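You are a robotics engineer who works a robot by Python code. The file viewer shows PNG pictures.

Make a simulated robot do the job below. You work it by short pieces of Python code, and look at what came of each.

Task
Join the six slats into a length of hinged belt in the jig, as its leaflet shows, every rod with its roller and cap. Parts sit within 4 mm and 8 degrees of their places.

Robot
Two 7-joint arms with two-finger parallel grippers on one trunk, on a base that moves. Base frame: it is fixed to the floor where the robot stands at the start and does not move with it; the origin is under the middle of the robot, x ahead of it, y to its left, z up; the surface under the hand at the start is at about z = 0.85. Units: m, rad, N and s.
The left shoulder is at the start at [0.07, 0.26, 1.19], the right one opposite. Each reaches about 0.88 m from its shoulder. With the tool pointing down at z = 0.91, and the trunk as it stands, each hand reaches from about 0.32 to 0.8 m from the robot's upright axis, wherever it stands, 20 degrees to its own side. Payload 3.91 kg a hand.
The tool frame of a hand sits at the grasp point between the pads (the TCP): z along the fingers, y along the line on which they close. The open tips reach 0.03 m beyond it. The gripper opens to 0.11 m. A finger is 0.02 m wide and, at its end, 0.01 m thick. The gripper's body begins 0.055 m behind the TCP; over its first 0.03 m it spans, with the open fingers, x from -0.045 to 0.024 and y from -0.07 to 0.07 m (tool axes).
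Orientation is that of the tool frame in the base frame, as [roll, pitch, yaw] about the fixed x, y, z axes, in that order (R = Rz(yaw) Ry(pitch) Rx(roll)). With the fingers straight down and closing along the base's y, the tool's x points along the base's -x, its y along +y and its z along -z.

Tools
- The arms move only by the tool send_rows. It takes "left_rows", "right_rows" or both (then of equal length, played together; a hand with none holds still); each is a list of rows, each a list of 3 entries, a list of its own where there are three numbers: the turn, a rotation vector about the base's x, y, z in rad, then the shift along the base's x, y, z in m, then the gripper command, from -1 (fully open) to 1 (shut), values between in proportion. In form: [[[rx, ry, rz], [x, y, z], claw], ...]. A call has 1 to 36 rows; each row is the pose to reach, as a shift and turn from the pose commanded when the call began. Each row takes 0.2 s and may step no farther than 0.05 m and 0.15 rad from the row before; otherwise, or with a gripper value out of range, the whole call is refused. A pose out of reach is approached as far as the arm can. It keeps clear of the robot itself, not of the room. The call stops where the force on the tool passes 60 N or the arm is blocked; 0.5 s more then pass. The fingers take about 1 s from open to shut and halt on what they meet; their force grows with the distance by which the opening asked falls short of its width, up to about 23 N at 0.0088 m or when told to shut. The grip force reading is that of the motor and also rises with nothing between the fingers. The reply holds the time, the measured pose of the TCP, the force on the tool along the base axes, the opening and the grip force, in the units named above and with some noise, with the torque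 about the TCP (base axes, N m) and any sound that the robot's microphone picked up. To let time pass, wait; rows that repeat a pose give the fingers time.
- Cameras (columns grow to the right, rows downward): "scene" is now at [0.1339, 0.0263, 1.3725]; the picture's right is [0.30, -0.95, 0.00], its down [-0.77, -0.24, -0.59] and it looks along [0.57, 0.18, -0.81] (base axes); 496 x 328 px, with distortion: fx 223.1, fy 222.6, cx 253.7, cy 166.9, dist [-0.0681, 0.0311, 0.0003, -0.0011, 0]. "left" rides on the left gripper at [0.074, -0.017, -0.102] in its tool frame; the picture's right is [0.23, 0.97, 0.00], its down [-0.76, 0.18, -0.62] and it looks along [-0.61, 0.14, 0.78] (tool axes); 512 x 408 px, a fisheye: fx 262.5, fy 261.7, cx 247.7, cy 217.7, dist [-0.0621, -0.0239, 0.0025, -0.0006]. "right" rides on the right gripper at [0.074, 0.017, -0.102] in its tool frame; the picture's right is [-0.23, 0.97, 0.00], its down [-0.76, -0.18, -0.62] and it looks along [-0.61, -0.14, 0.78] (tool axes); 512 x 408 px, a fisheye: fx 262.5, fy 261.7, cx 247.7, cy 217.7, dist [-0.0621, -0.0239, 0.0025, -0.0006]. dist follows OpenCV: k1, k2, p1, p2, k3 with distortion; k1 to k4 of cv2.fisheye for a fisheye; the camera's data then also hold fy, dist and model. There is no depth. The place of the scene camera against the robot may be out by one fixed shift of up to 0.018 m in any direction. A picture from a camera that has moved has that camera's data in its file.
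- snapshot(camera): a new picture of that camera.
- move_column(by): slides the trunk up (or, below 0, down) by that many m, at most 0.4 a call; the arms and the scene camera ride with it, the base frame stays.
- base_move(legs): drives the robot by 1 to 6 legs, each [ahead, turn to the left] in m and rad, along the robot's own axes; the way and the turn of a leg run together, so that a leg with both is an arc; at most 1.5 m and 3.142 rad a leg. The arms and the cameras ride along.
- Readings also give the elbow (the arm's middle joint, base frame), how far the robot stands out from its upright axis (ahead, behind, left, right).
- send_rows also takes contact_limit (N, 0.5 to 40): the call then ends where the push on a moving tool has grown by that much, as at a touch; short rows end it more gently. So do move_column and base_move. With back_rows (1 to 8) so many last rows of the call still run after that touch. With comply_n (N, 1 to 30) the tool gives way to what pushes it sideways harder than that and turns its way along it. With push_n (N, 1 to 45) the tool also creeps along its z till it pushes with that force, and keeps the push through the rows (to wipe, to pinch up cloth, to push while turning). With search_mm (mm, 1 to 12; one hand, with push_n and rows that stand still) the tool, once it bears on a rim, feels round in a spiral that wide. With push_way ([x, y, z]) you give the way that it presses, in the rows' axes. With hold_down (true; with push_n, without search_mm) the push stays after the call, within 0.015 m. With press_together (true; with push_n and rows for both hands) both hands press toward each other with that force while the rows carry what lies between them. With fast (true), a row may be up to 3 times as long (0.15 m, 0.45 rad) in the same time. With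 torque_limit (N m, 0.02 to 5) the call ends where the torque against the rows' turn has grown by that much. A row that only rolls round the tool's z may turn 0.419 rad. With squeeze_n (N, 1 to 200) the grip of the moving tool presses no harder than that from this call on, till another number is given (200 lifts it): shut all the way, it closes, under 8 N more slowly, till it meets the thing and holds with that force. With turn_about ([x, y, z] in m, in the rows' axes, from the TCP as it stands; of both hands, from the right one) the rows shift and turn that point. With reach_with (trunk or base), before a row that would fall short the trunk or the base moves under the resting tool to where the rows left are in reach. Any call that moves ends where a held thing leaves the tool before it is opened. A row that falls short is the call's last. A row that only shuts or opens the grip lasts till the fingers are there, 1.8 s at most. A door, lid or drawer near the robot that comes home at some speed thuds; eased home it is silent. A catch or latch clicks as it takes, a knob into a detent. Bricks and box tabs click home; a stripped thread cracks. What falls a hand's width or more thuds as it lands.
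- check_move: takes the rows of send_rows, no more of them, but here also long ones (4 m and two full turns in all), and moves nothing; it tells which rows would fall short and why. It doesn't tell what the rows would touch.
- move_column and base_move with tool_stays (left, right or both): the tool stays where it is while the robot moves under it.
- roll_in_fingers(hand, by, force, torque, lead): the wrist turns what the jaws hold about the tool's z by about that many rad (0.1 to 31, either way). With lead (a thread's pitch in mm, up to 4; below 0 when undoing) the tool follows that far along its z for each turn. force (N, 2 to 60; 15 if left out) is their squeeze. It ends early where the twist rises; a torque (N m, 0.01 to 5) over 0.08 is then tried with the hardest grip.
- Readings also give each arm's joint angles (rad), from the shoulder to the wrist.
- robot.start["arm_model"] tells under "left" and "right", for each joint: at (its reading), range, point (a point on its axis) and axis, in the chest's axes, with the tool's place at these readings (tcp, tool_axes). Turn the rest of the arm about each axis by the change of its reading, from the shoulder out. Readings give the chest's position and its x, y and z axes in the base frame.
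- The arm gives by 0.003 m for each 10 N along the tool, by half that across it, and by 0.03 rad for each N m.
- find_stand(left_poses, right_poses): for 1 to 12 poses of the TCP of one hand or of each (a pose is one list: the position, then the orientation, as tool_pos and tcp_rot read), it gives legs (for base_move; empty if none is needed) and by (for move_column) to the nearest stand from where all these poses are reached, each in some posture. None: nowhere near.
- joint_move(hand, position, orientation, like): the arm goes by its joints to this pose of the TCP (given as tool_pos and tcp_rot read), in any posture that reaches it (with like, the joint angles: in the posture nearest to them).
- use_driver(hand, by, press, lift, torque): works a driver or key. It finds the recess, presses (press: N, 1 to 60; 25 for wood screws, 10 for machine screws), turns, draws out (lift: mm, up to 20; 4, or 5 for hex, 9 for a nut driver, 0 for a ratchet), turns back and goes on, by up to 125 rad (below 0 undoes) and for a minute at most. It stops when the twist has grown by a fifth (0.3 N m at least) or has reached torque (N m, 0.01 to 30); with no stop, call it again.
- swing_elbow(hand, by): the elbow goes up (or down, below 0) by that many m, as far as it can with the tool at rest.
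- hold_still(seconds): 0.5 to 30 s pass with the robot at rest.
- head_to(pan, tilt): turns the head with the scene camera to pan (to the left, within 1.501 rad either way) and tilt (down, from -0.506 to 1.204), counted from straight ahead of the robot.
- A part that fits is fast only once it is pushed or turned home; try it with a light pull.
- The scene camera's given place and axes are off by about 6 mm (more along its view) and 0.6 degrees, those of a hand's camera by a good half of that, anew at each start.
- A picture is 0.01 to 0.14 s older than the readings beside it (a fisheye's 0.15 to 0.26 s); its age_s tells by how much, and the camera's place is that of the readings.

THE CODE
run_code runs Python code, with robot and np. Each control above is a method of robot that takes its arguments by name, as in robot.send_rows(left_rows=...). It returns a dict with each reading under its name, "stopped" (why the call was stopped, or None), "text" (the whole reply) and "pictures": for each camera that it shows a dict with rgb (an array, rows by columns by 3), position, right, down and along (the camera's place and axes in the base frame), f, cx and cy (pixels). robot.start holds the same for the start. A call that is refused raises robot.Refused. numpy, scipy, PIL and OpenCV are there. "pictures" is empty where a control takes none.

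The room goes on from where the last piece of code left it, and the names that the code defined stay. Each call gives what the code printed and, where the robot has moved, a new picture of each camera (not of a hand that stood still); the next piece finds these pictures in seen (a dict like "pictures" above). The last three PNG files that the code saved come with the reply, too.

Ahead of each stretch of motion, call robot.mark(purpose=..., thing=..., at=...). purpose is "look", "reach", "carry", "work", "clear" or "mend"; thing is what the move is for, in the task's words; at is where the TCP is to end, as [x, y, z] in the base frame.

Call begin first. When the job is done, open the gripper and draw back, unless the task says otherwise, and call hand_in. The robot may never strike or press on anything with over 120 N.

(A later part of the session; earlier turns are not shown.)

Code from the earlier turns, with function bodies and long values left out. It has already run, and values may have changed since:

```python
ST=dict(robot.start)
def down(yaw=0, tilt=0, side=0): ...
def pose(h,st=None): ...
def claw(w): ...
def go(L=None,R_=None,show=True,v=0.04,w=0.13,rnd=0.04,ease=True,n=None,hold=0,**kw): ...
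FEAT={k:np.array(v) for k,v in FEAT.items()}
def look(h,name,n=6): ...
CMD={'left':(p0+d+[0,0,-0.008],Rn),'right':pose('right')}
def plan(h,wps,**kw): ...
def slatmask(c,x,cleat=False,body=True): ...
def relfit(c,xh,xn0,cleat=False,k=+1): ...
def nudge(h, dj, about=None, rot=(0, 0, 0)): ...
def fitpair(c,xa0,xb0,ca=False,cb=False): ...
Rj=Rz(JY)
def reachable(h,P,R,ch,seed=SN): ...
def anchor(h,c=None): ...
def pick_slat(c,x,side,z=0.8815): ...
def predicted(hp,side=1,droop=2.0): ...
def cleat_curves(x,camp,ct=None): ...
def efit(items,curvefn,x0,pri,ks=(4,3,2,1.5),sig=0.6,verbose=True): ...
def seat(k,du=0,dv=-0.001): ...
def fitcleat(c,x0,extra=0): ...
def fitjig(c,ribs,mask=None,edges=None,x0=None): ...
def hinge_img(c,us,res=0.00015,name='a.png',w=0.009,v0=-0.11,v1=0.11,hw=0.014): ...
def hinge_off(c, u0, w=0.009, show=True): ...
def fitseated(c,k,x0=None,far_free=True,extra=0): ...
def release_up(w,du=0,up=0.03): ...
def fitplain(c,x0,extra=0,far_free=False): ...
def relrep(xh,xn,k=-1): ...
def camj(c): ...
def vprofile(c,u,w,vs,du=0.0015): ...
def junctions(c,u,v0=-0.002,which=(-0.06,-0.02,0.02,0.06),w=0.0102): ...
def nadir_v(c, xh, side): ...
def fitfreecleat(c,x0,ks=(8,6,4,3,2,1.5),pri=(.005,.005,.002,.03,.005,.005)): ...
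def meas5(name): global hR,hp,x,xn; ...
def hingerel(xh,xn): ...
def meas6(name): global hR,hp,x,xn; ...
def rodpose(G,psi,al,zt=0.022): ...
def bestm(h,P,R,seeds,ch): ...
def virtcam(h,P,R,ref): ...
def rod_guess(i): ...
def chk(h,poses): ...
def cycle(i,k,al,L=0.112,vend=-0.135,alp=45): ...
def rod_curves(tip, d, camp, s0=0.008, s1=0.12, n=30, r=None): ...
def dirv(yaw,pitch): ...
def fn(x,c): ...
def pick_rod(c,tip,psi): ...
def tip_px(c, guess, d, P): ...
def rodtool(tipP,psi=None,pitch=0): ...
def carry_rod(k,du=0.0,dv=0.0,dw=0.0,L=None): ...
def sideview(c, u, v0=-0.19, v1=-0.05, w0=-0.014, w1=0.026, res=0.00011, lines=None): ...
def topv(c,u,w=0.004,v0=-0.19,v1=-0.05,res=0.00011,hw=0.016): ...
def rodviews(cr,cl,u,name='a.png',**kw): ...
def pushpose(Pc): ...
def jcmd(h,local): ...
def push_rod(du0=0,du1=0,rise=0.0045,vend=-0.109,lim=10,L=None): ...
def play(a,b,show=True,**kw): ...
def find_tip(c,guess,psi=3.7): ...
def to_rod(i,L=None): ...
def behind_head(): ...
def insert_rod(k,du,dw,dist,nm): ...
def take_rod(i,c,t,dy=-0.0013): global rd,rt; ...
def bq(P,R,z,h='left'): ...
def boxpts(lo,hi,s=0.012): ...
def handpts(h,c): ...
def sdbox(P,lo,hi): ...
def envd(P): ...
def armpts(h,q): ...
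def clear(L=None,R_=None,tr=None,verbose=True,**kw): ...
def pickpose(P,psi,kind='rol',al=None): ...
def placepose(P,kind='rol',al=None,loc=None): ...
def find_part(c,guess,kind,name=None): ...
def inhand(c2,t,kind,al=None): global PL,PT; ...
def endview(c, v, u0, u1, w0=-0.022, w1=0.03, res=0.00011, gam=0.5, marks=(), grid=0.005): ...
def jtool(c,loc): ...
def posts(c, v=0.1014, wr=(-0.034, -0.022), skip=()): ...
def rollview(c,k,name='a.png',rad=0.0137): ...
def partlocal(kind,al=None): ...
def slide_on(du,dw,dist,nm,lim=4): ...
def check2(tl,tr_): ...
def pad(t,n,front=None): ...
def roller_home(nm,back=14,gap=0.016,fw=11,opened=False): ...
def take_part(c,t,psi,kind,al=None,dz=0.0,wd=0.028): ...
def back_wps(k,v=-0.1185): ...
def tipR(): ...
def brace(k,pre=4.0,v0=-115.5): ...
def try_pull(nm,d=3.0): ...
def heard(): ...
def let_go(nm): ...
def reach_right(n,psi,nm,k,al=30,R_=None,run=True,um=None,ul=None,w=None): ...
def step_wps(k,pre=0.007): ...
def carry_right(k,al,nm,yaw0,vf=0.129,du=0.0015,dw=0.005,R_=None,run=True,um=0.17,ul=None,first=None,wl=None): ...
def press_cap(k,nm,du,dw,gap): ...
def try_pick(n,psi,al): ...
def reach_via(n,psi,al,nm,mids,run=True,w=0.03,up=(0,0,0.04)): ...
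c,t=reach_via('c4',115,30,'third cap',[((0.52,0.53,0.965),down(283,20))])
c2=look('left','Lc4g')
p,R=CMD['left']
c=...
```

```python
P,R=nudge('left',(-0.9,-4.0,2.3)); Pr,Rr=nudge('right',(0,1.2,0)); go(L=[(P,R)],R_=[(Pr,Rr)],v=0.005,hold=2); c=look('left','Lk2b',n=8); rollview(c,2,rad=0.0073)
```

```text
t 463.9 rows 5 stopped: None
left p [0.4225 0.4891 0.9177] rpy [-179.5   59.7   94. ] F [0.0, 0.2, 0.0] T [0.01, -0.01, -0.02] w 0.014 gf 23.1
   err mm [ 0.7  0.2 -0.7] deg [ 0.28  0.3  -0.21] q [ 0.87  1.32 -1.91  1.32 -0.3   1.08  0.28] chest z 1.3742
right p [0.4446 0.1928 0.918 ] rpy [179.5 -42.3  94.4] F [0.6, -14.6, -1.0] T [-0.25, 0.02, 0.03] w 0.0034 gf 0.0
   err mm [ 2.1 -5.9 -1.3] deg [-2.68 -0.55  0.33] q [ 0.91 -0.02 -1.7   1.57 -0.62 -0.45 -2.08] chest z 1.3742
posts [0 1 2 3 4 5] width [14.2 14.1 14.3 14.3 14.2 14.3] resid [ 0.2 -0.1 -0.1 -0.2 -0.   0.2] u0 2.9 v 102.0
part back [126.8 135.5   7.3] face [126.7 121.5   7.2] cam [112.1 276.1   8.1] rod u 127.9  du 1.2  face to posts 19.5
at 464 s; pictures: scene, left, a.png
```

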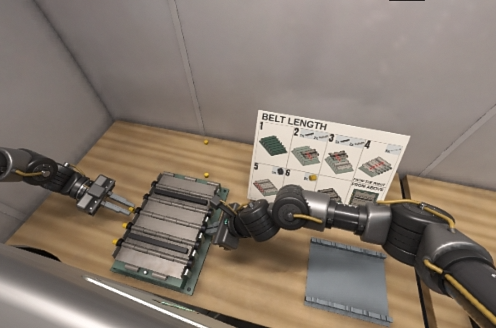

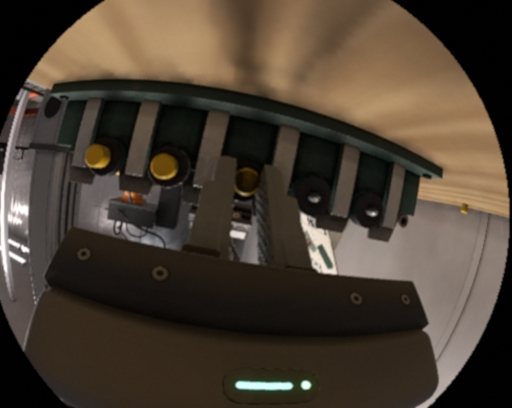

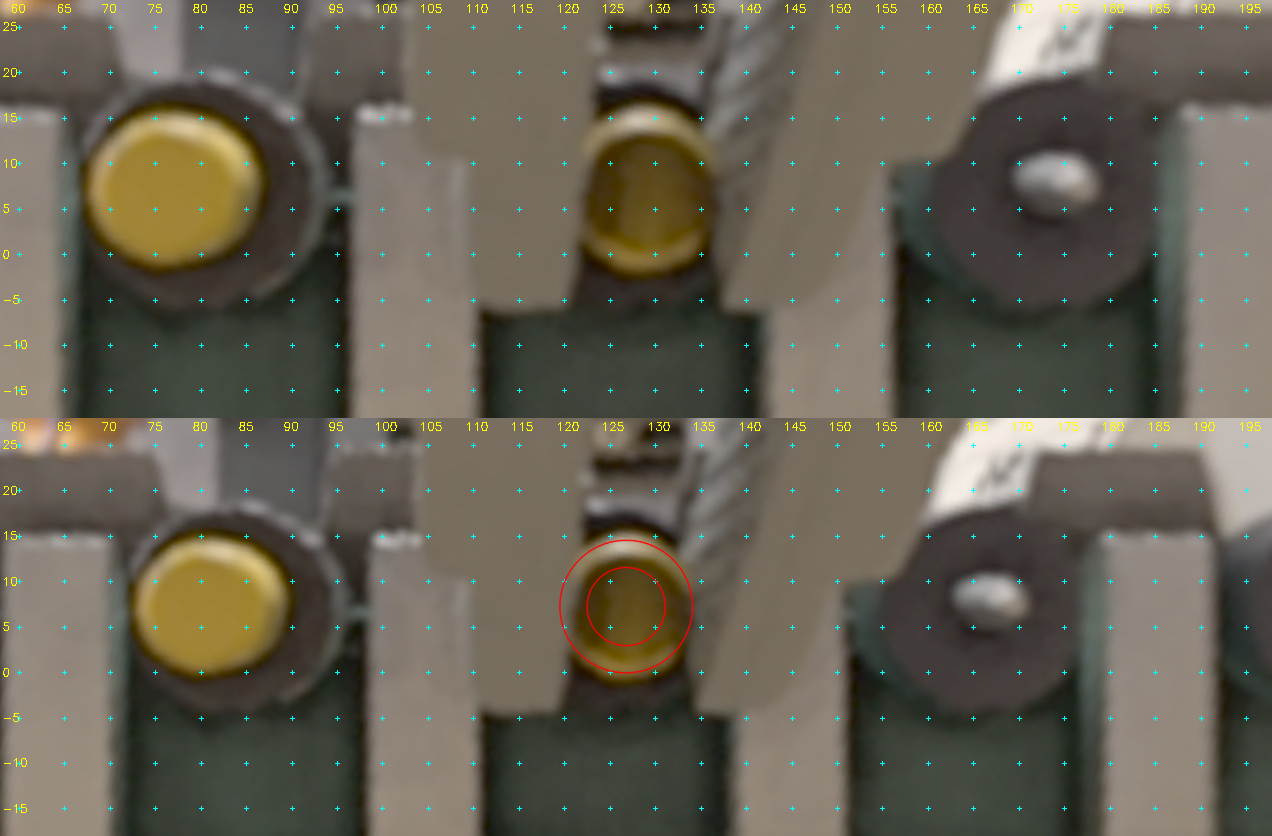

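```python
h=press_cap(2,'third cap',0,0.4,19.8)
if h=='snap':
    reach_via('c3',-116,30,'fourth cap',[((0.53,0.53,0.975),down(225,18)),((0.63,0.42,0.985),down(130,-15))],run=False)
```

```text
t 466.0 rows 8 stopped: stopped in row 8 (left hand): the force on the tool changed by as much as was asked; the commanded pose now li
heard: snap
left p [0.4228 0.4775 0.9183] rpy [-179.9   59.6   94.2] F [-0.3, 1.2, 0.6] T [0.05, 0.04, -0.03] w 0.014 gf 22.8
   err mm [-0.5 11.3 -2. ] deg [0.35 0.1  0.37] q [ 0.86  1.33 -1.89  1.38 -0.3   1.03  0.3 ] chest z 1.3738
right p [0.444  0.1924 0.9186] rpy [179.5 -41.8  94.3] F [-0.5, -1.5, 0.4] T [0.0, -0.01, 0.01] w 0.0034 gf 0.1
travel [ -0.4 -11.6   0.6] right tip [ 127.1 -114.6    1.7]
t 467.7 stopped None
left p [0.4234 0.4752 0.9168] rpy [-179.9   59.6   94.2] F [0.5, -0.3, -0.8] T [0.0, -0.01, -0.02] w 0.0239 gf 0.0
heard []
posts [0 1 2 3 4 5] width [14.2 14.1 14.3 14.2 14.2 14.4] resid [ 0.3 -0.1 -0.2 -0.3 -0.1  0.3] u0 2.4 v 102.5
part back [126.4 122.6   6.3] face [126.4 108.6   6.2] cam [110.6 263.1   7.3] rod u 127.4  du 1.0  face to posts 6.1
33 rows; tight: left finger-table 3@32, left finger-jig -4@0, left body-jig 18@32, left cam-table 28@0
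  left q end [ 1.37  0.56 -2.32  1.05 -0.59  0.73 -2.88] min margin [1.5  0.97 0.25 0.87 0.21 0.94 0.09] max step 0.21
{'left arm-leaflet': 177, 'left arm-wall': 81, 'hand-hand': 161, 'arm-arm': 248, 'Lhand-Rarm': 199, 'Rhand-Larm': 205}
left hand would fall short: row 27, 28, 29, 30 (row 27: joint 5, 7 at its end (1 is at the shoulder); short by 0.001 m and 0.436 rad; another posture of the arm reaches the last pose; with reach_with the robot looks for a place from which the rows are in reach)
at 470 s; pictures: scene, left, a.png
```

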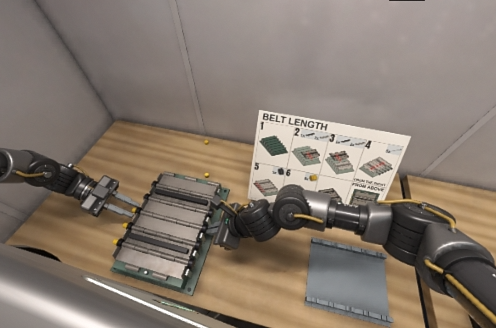

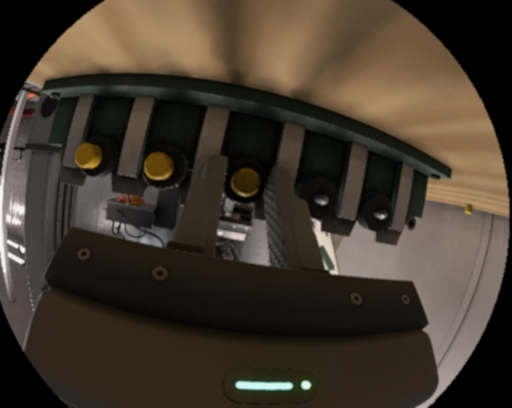

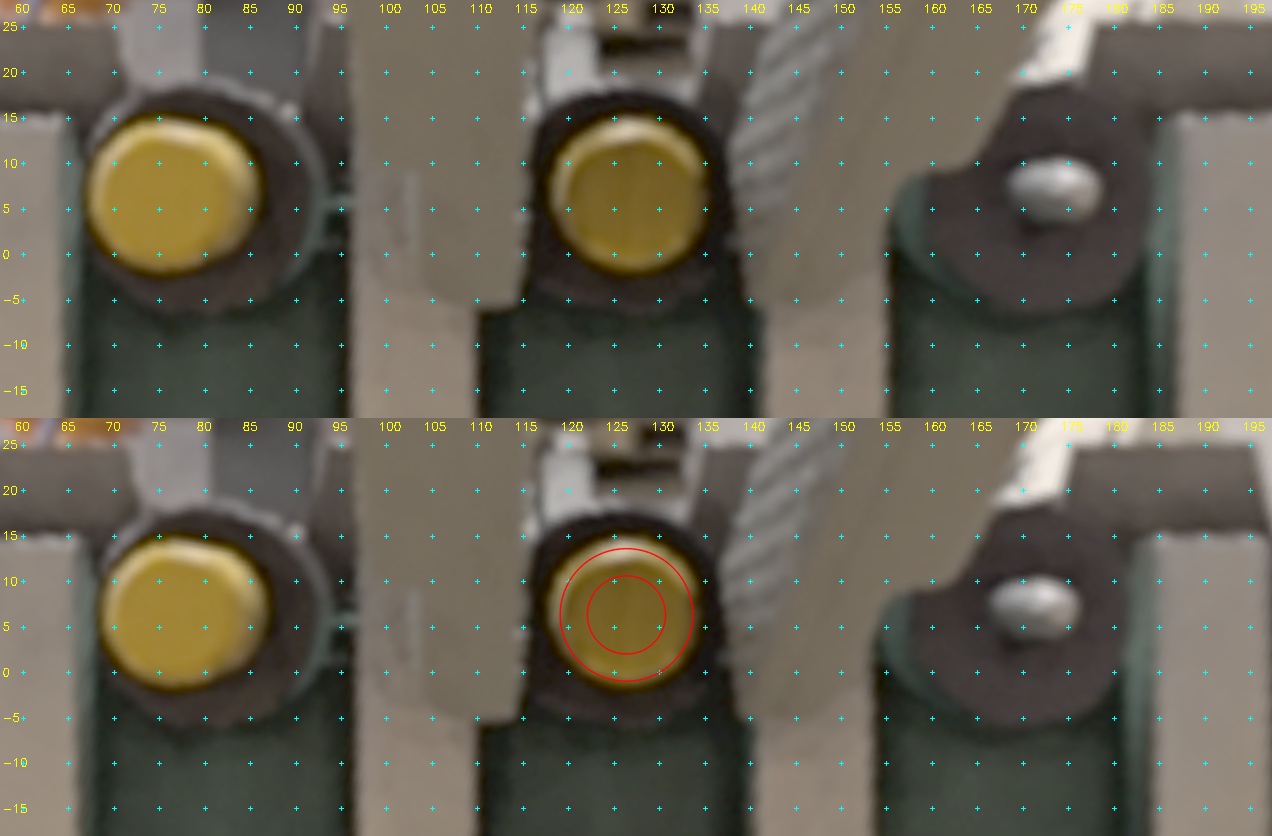

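```python
for ps in (-135,-125,-118):
    print(ps); reach_via('c3',ps,30,'fourth cap',[((0.54,0.52,0.97),down(305,22)),((0.625,0.40,0.975),down(375,-12))],run=False)
```

```text
-135
25 rows; tight: left finger-table 3@24, left finger-jig -4@0, left cam-table 28@0
  left q end [ 1.22  0.32 -2.09  0.49 -1.25  0.81  2.55] min margin [1.53 0.73 0.48 0.45 0.12 0.95 0.34] max step 0.18
{'left arm-leaflet': 147, 'left arm-wall': 38, 'hand-hand': 149, 'arm-arm': 226, 'Lhand-Rarm': 198, 'Rhand-Larm': 174}
every row is in reach
-125
26 rows; tight: left finger-table 3@25, left finger-jig -4@0, left body-jig 25@25, left cam-table 28@0
  left q end [ 1.17  0.44 -1.76  0.58 -1.31  0.56  2.65] min margin [1.53 0.84 0.7  0.54 0.13 0.95 0.17] max step 0.20
{'left arm-leaflet': 170, 'left arm-wall': 50, 'hand-hand': 150, 'arm-arm': 250, 'Lhand-Rarm': 199, 'Rhand-Larm': 194}
every row is in reach
-118
27 rows; tight: left finger-table 3@26, left finger-jig -4@0, left body-jig 19@26, left cam-table 28@0
  left q end [ 1.12  0.52 -1.55  0.69 -1.32  0.41  2.77] min margin [1.53 0.92 0.7  0.65 0.14 0.95 0.05] max step 0.18
{'left arm-leaflet': 176, 'left arm-wall': 63, 'hand-hand': 150, 'arm-arm': 249, 'Lhand-Rarm': 199, 'Rhand-Larm': 205}
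every row is in reach
at 470 s; pictures: scene
```

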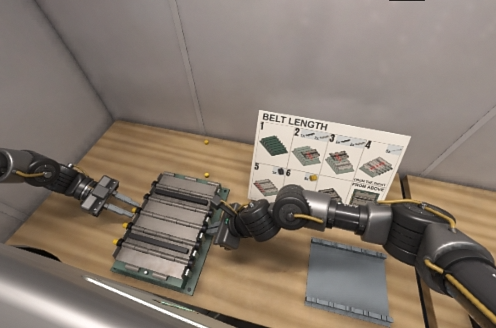

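```python
c,t=reach_via('c3',-128,30,'fourth cap',[((0.54,0.52,0.97),down(305,22)),((0.625,0.40,0.975),down(375,-12))])
```

```text
26 rows; tight: left finger-table 3@25, left finger-jig -4@0, left body-jig 28@25, left cam-table 28@0
  left q end [ 1.19  0.4  -1.85  0.54 -1.3   0.63  2.61] min margin [1.53 0.8  0.69 0.5  0.13 0.95 0.22] max step 0.20
{'left arm-leaflet': 167, 'left arm-wall': 46, 'hand-hand': 150, 'arm-arm': 242, 'Lhand-Rarm': 199, 'Rhand-Larm': 187}
every row is in reach
t 475.2 rows 27 stopped: None
left p [0.6481 0.3256 0.9131] rpy [ 179.8  -30.4 -128. ] F [0.3, -0.2, -0.8] T [-0.01, 0.01, -0.01] w 0.0301 gf 0.0
   err mm [-1.1  1.2 -0.1] deg [-0.22  0.4  -0.1 ] q [ 1.26  0.5  -1.87  0.78 -1.26  0.61  2.76] chest z 1.3737
[]
[0.642  0.3218 0.863 ]
at 475 s; pictures: scene, left, b.png
```

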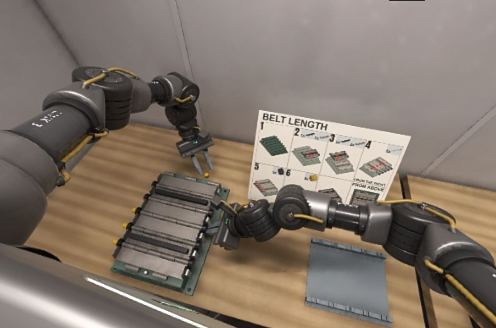

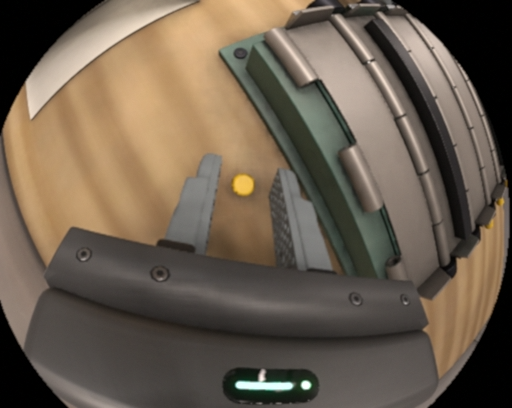

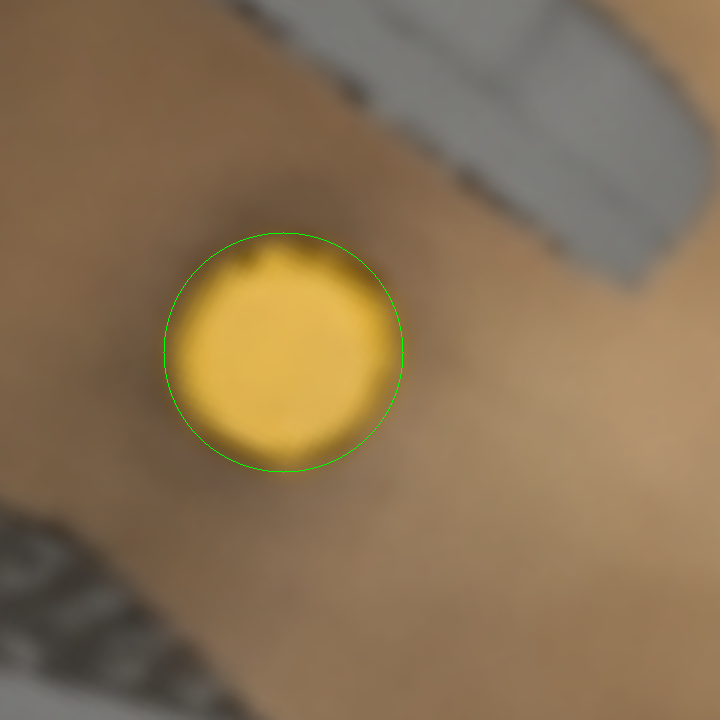

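```python
take_part(c,t,-128,'cap',30,dz=0.0,wd=0.027); c2=look('left','Lc3g'); inhand(c2,t,'cap',30); find_part(c2,t,'cap','b.png')
p,R=CMD['left']; CMD['right']=pose('right')
if 0.013<ST['left_grip_width']<0.015 and carry_right(3,30,'fourth cap, to the fourth rod',0,vf=0.1255,du=0.001,dw=0.006,R_=step_wps(3,pre=0.0075),wl=[(p+[0.003,0.003,0.06],R),(np.array([0.63,0.41,0.97]),down(372,-10)),(np.array([0.56,0.52,0.96]),down(303,26))]):
    c=look('left','Lk3a',n=10); rollview(c,3,rad=0.0073); print('right fingertip',tipR())
```

```text
t 476.7 rows 5 stopped: None
left p [0.6481 0.3306 0.8827] rpy [ 179.8  -30.5 -128. ] F [0.5, -0.2, 0.4] T [-0.02, 0.02, 0.02] w 0.0269 gf 0.1
   err mm [-1.6  2.2 -0.5] deg [-0.32  0.47 -0.1 ] q [ 1.22  0.41 -1.98  0.6  -1.21  0.73  2.69] chest z 1.3737
t 477.5 stopped None
left p [0.6483 0.3307 0.8826] rpy [ 179.8  -30.5 -128. ] F [-0.1, 0.4, -0.3] T [0.02, 0.0, -0.02] w 0.0142 gf 23.1
part face in tool [-5.6  1.  34.6]
25 rows; tight: left finger-table 17@0, left finger-jig 2@24, left cam-table 27@24, right finger-jig -9@24
  left q end [ 0.77  1.2  -1.57  1.11 -0.77  1.11  0.  ] min margin [1.51 0.85 0.66 0.59 0.1  0.86 0.31] max step 0.19
  right q end [ 0.94 -0.03 -1.66  1.43 -0.59 -0.3  -2.15] min margin [2.03 0.38 0.88 0.91 0.81 1.53 0.84] max step 0.04
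every row is in reach
t 484.0 rows 28 stopped: None
left p [0.4725 0.4962 0.9195] rpy [-179.5   59.7   94.1] F [-0.1, -0.9, 0.0] T [0.01, 0.01, -0.02] w 0.0141 gf 23.4
   err mm [0.9 1.4 0.2] deg [0.28 0.27 0.01] q [ 0.99  1.22 -2.05  1.18 -0.19  1.16  0.41] chest z 1.3757
right p [0.492  0.194  0.9169] rpy [179.9 -44.5  93.5] F [-0.9, -15.2, 3.6] T [-0.18, 0.0, 0.05] w 0.0034 gf 0.8
   err mm [-0.4 -7.3 -2.4] deg [-0.48 -0.09 -0.26] q [ 0.94 -0.02 -1.67  1.43 -0.59 -0.3  -2.15] chest z 1.3757
posts [0 1 2 3 4 5] width [14.6 14.3 14.3 14.5 14.5 14.2] resid [ 0.2 -0.  -0.2 -0.1 -0.1  0.2] u0 0.2 v 103.1
part back [175.  141.5   6.5] face [175.  127.5   6.4] cam [160.  280.7   9.5] rod u 175.2  du 0.2  face to posts 24.4
right fingertip [ 175.3 -115.3    1.4]
at 488 s; pictures: scene, right, left, b.png, a.png
```

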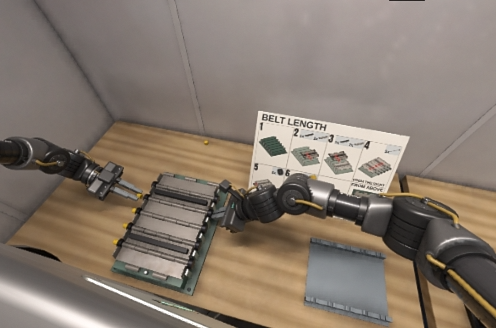

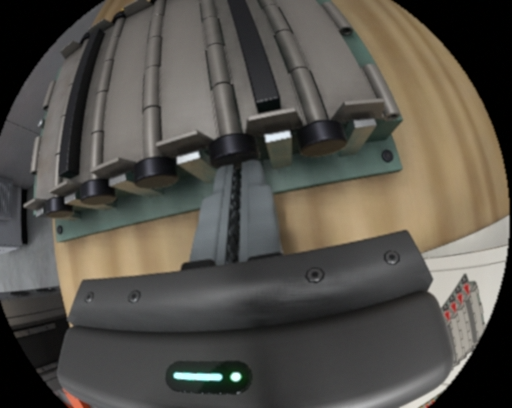

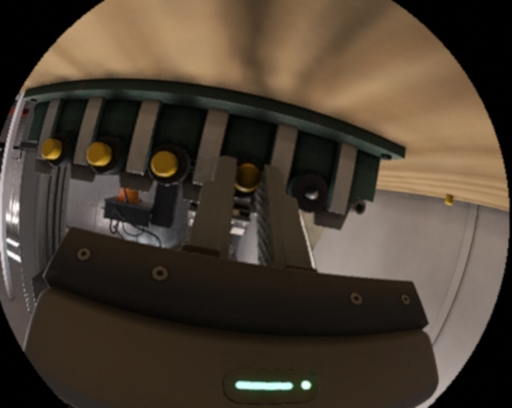

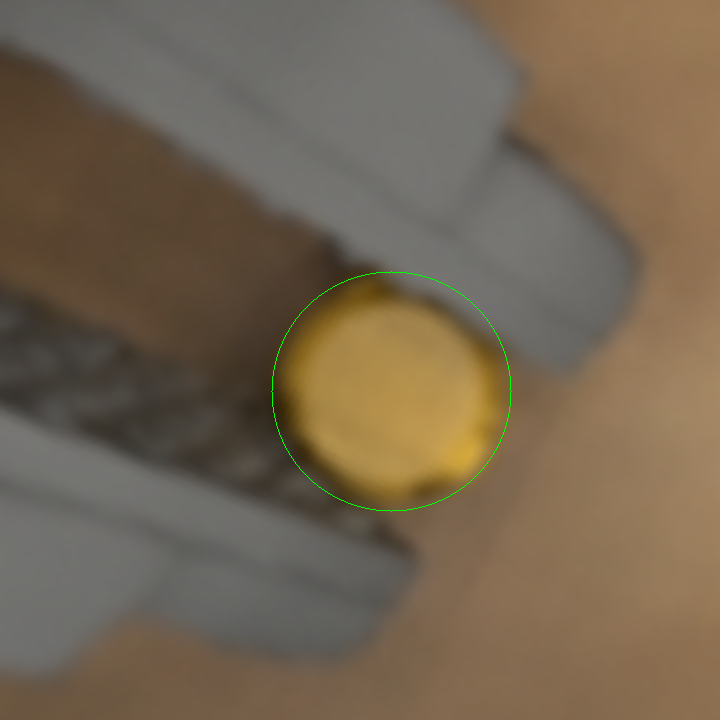

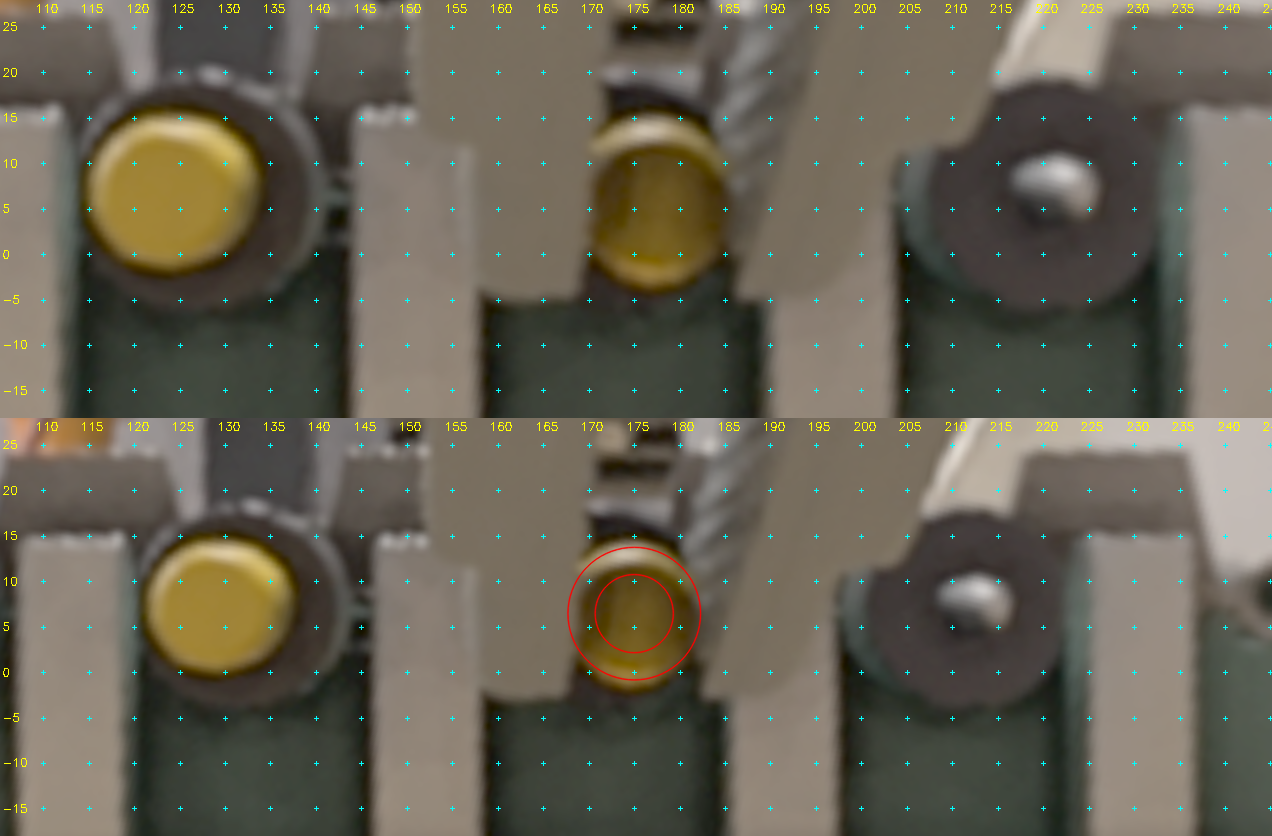

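```python
h=press_cap(3,'fourth cap',-1.1,0.9,24.2)
if h=='snap': reach_via('c5',8,45,'fifth cap',[((0.58,0.51,0.97),down(250,15))],run=False,up=(-0.02,0,0.035))
```

```text
t 490.9 rows 10 stopped: stopped in row 9 (left hand): the force on the tool changed by as much as was asked; the commanded pose now li
heard: snap
left p [0.4723 0.4808 0.921 ] rpy [-179.6   59.4   94.5] F [-0.8, 1.7, 1.1] T [0.01, -0.01, 0.03] w 0.0141 gf 22.9
   err mm [ 0.1 13.3 -0.7] deg [0.57 0.26 0.46] q [ 1.    1.23 -2.03  1.26 -0.21  1.09  0.42] chest z 1.3757
right p [0.4944 0.1942 0.9153] rpy [-180.   -43.9   93.6] F [0.4, -2.0, -0.6] T [-0.07, 0.0, 0.03] w 0.003 gf 0.0
travel [ -1.2 -15.4   1.5] right tip [ 177.6 -115.4   -0.5]
t 492.3 stopped None
left p [0.4722 0.4794 0.9207] rpy [-179.6   59.8   93.8] F [-0.2, -0.3, -0.1] T [0.02, -0.05, -0.01] w 0.0238 gf 0.1
heard []
posts [0 1 2 3 4 5] width [14.6 14.2 14.1 14.3 14.2 14.1] resid [ 0.3 -0.1 -0.2 -0.1 -0.1  0.2] u0 1.8 v 101.7
part back [175.3 123.    6.9] face [175.3 109.    6.9] cam [160.7 262.2   9.5] rod u 176.8  du 1.4  face to posts 7.4
22 rows; tight: left finger-table 3@21, left finger-jig -2@0, left finger-wall 24@20
  left q end [ 0.9   0.75 -1.53  1.27 -0.18 -0.62 -1.41] min margin [1.6  1.15 0.61 0.93 0.32 0.88 1.59] max step 0.20
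{'left arm-leaflet': 161, 'left arm-wall': 90, 'hand-hand': 125, 'arm-arm': 183, 'Lhand-Rarm': 182, 'Rhand-Larm': 127}
every row is in reach
at 495 s; pictures: scene, left, a.png
```

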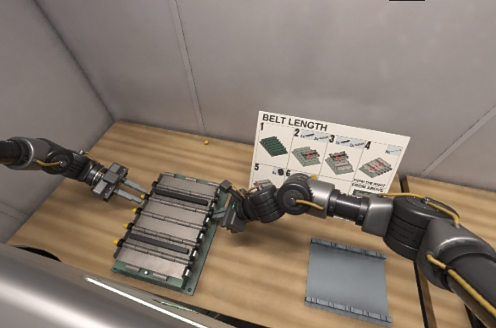

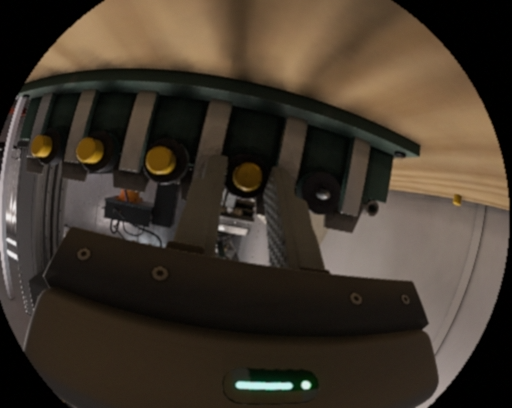

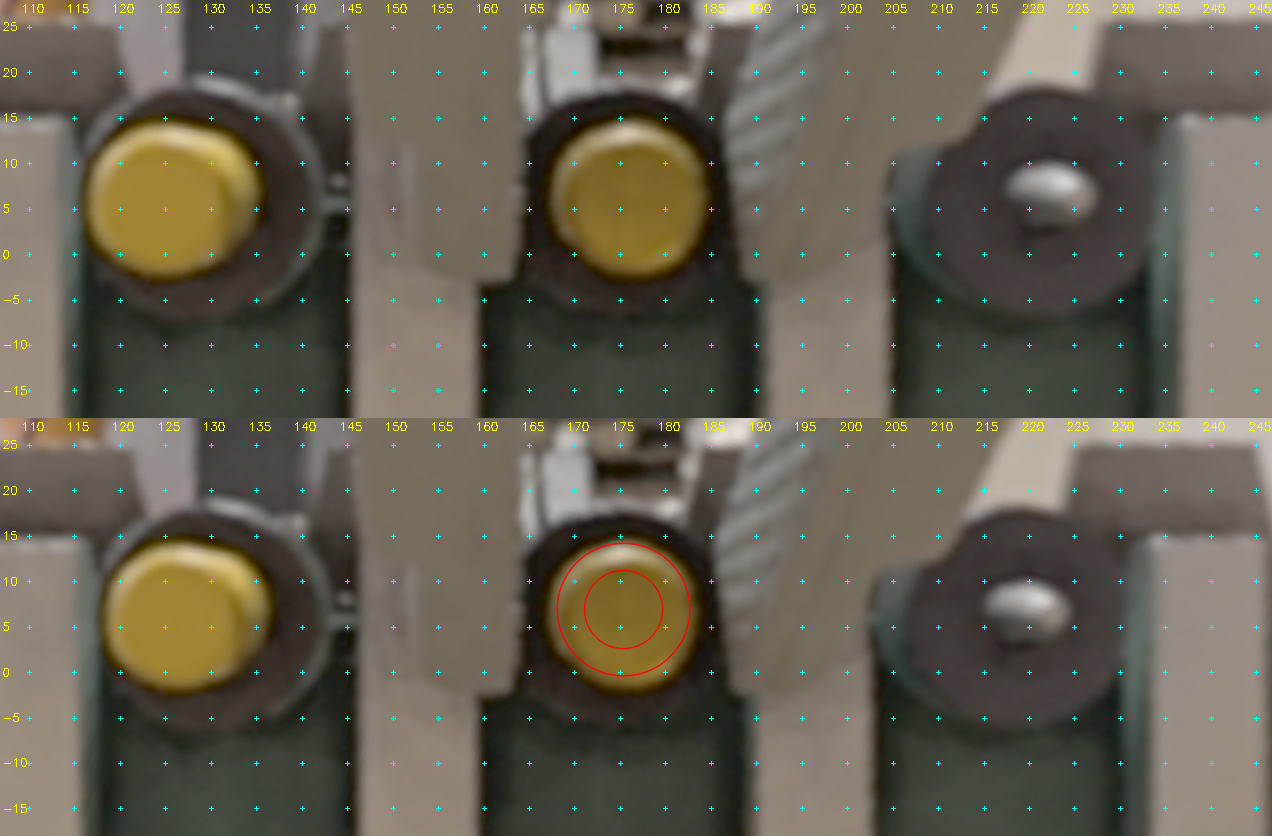

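```python
c,t=reach_via('c5',4,45,'fifth cap',[((0.58,0.51,0.97),down(250,15))],up=(-0.02,0,0.035))
```

```text
22 rows; tight: left finger-table 4@21, left finger-jig -2@0, left finger-wall 26@20
  left q end [ 0.89  0.76 -1.51  1.27 -0.17 -0.55 -1.48] min margin [1.6  1.16 0.61 0.93 0.32 0.88 1.52] max step 0.20
{'left arm-leaflet': 171, 'left arm-wall': 91, 'hand-hand': 135, 'arm-arm': 192, 'Lhand-Rarm': 191, 'Rhand-Larm': 136}
every row is in reach
t 499.6 rows 23 stopped: None
left p [0.7711 0.3872 0.9075] rpy [180.  -45.3   4. ] F [0.6, 0.7, 0.2] T [0.0, 0.03, 0.04] w 0.0297 gf 0.0
   err mm [-3.   0.2 -2.9] deg [-0.   -0.32 -0.07] q [ 1.28  0.74 -2.16  1.38 -0.09 -0.56 -1.06] chest z 1.3753
[]
[0.7865 0.389  0.863 ]
at 502 s; pictures: scene, left, b.png
```

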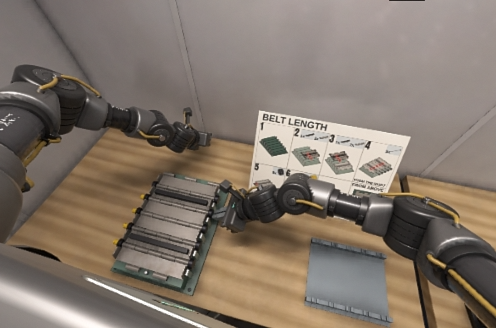

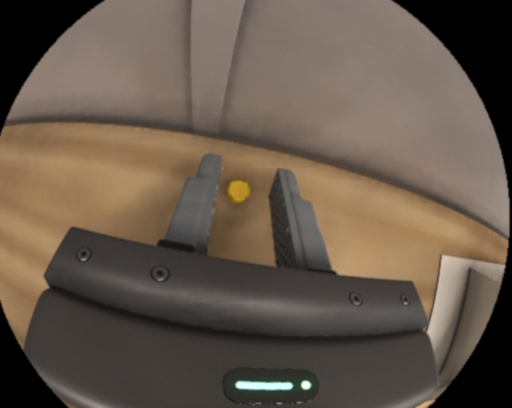

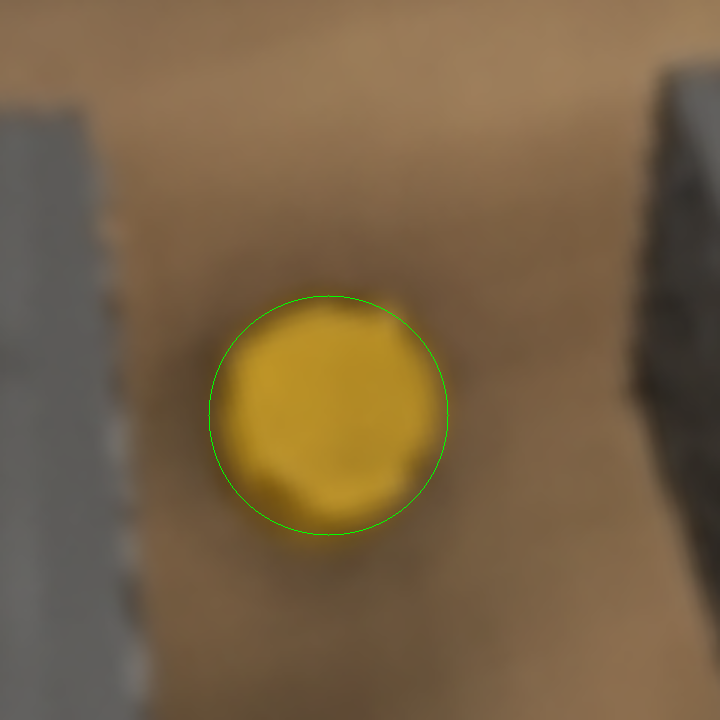

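```python
take_part(c,t+[0.0005,0,0],4,'cap',45,dz=0.0,wd=0.027); c2=look('left','Lc5g'); inhand(c2,t,'cap',45); find_part(c2,t,'cap','b.png')
p,R=CMD['left']; CMD['right']=pose('right')
if 0.013<ST['left_grip_width']<0.015 and carry_right(4,45,'fifth cap, to the fifth rod',0,vf=0.1255,du=0.0003,dw=0.006,R_=step_wps(4,pre=0.0075),wl=[(p+[-0.02,0.003,0.055],R),(np.array([0.62,0.50,0.965]),down(245,5))]):
    c=look('left','Lk4a',n=10); rollview(c,4,rad=0.0073); print('right fingertip',tipR())
```

```text
t 507.9 rows 5 stopped: None
left p [0.7715 0.3895 0.8795] rpy [180.  -45.3   4.1] F [-0.1, -0.7, 0.1] T [-0.02, -0.05, -0.02] w 0.0266 gf 0.0
   err mm [-1.6  0.9 -0.9] deg [-0.   -0.32  0.04] q [ 1.21  0.7  -2.16  1.28 -0.04 -0.52 -1.07] chest z 1.3752
t 508.7 stopped None
left p [0.7716 0.3896 0.8792] rpy [180.  -45.3   4.1] F [-0.5, 0.2, 0.3] T [0.0, 0.01, -0.03] w 0.0141 gf 22.8
part face in tool [-9.5  0.9 32. ]
20 rows; tight: left finger-table 16@0, left finger-jig 1@19, right finger-jig -9@19, right body-leaflet 19@17
  left q end [ 0.9   1.19 -1.52  1.19 -0.89  0.77  0.08] min margin [1.69 1.16 0.6  0.97 0.22 1.21 1.77] max step 0.19
  right q end [ 1.01 -0.07 -1.69  1.25 -0.57 -0.13 -2.16] min margin [1.96 0.33 0.87 1.07 0.88 1.71 0.83] max step 0.04
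every row is in reach
t 517.2 rows 23 stopped: None
left p [0.5185 0.4926 0.9235] rpy [179.8  44.7  93.6] F [0.1, -0.7, 0.4] T [0.03, 0.01, -0.01] w 0.014 gf 23.1
   err mm [-2.6 -1.9  0.8] deg [ 0.32 -0.13  0.07] q [ 0.97  1.2  -1.66  1.22 -0.78  0.79  0.14] chest z 1.3778
right p [0.5442 0.1987 0.919 ] rpy [179.8 -44.7  93.6] F [0.8, -13.8, 2.7] T [-0.09, 0.02, 0.02] w 0.003 gf 0.0
   err mm [ 1.9 -5.8 -0.3] deg [-0.3  -0.17 -0.28] q [ 0.99 -0.06 -1.66  1.25 -0.6  -0.15 -2.19] chest z 1.3778
posts [1 2 3 4 5] width [14.7 14.3 14.2 14.4 14.5] resid [ 0.1 -0.1 -0.1  0.   0.1] u0 2.1 v 102.7
part back [223.8 138.1   5.6] face [223.8 124.1   5.6] cam [208.9 272.3  43.3] rod u 227.1  du 3.3  face to posts 21.5
right fingertip [ 227.7 -114.     3.6]
at 521 s; pictures: scene, right, left, b.png, a.png
```

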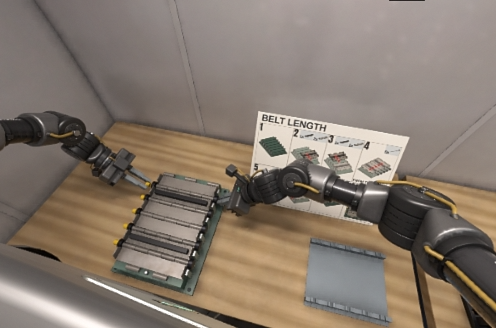

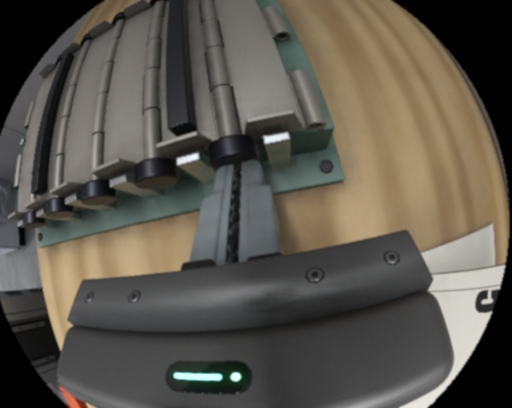

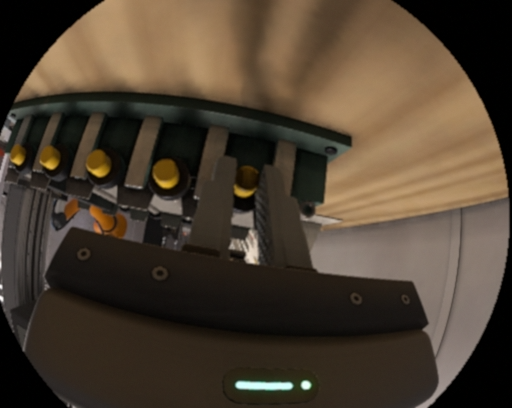

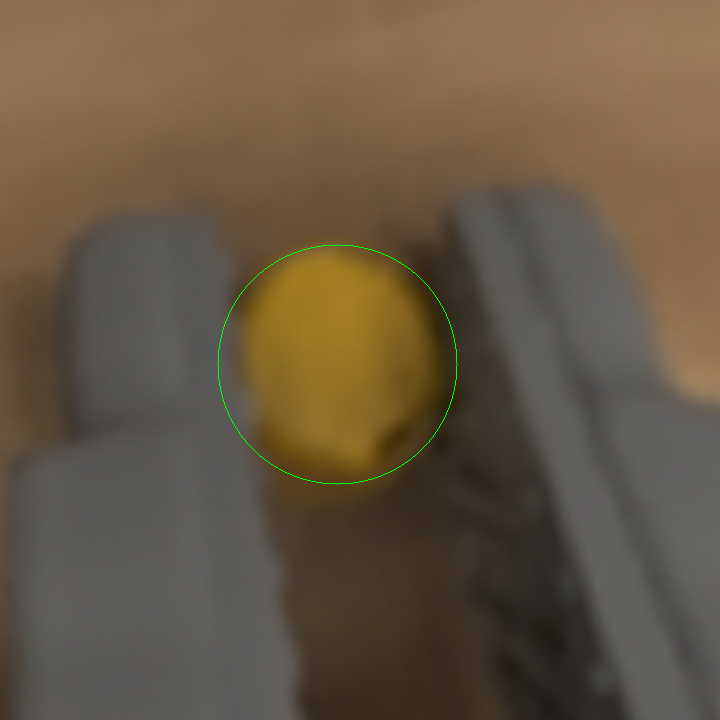

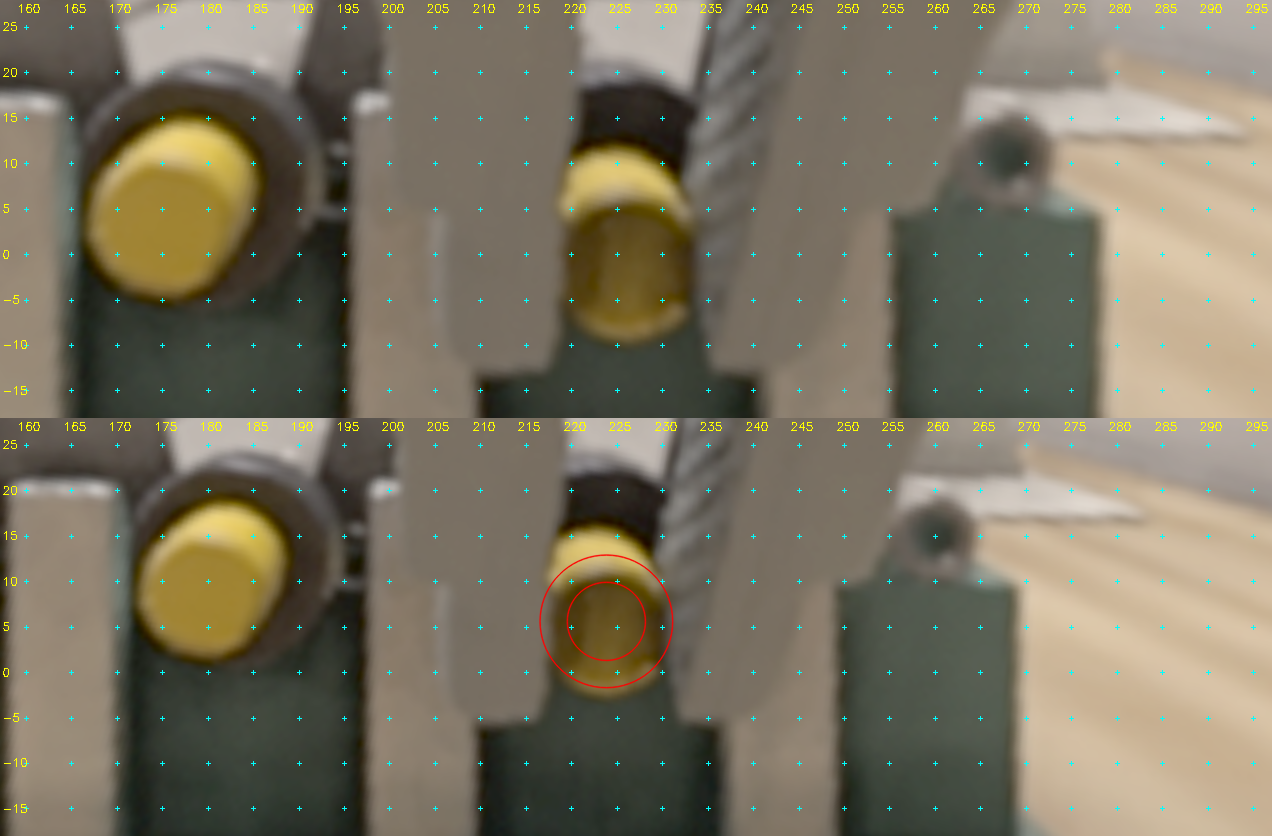

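```python
P,R=nudge('left',(1.4,0,-0.1)); Pr,Rr=nudge('right',(0,1.2,0)); go(L=[(P,R)],R_=[(Pr,Rr)],v=0.005,hold=2); c=look('left','Lk4b',n=8); rollview(c,4,rad=0.0078)
```

```text
t 526.8 rows 4 stopped: None
left p [0.5217 0.4949 0.9208] rpy [179.9  44.7  93.6] F [0.7, -0.1, -0.6] T [0.02, 0.04, 0.01] w 0.014 gf 23.1
   err mm [-0.8  0.3 -1.8] deg [ 0.31 -0.04 -0.01] q [ 0.97  1.18 -1.67  1.2  -0.78  0.8   0.14] chest z 1.3778
right p [0.5441 0.1988 0.9187] rpy [179.6 -44.4  93.6] F [1.2, -16.1, 0.7] T [-0.2, -0.01, 0.01] w 0.003 gf 0.2
   err mm [ 1.9 -6.9 -0.6] deg [-0.58 -0.31 -0.34] q [ 0.99 -0.06 -1.66  1.25 -0.6  -0.16 -2.19] chest z 1.3778
posts [1 2 3 4 5] width [14.5 14.3 14.1 14.4 14.5] resid [ 0.1 -0.1 -0.1  0.   0. ] u0 0.5 v 102.3
part back [224.6 139.4   6.2] face [224.6 125.4   6.1] cam [209.7 273.5  43.9] rod u 225.5  du 1.0  face to posts 23.1
at 530 s; pictures: scene, a.png
```

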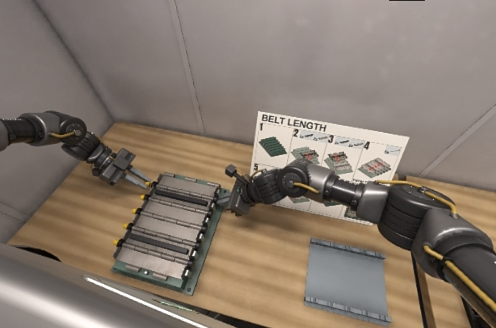

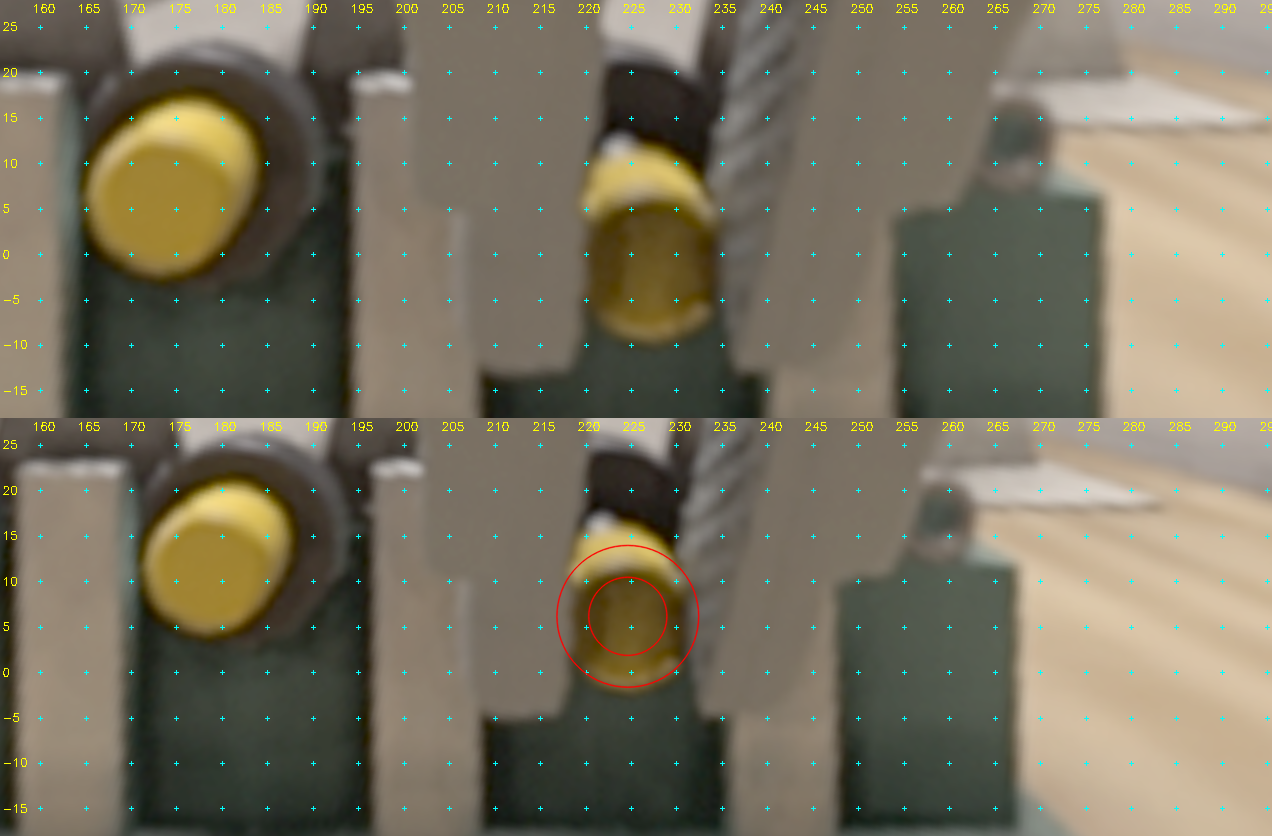

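```python
h=press_cap(4,'fifth cap',-0.2,1.2,22.8)
```

```text
t 532.6 rows 9 stopped: stopped in row 8 (left hand): the force on the tool changed by as much as was asked; the commanded pose now li
heard: snap
left p [0.5223 0.4814 0.925 ] rpy [179.8  44.9  93.7] F [-1.8, 1.1, 6.1] T [-0.05, 0.02, -0.02] w 0.014 gf 22.9
   err mm [-1.6 12.6 -0.3] deg [ 0.09 -0.14  0.12] q [ 0.96  1.2  -1.64  1.26 -0.77  0.76  0.18] chest z 1.3781
right p [0.5431 0.1985 0.918 ] rpy [179.7 -44.   93.5] F [-0.2, -3.5, -0.4] T [-0.08, -0.01, 0.03] w 0.003 gf 0.0
travel [ -0.3 -13.5   4.2] right tip [ 226.7 -114.3    2.2]
t 534.6 stopped None
left p [0.5232 0.4814 0.9248] rpy [179.9  44.9  93.7] F [-1.0, 0.2, 0.9] T [0.01, -0.02, 0.0] w 0.0241 gf 0.1
heard []
posts [1 2 3 4 5] width [14.7 14.3 14.2 14.4 14.3] resid [ 0.1 -0.1 -0.1  0.   0. ] u0 1.4 v 102.7
part back [225.8 125.8   7.8] face [225.8 111.8   7.8] cam [210.8 260.2  44.7] rod u 226.4  du 0.6  face to posts 9.2
at 538 s; pictures: scene, left, a.png
```

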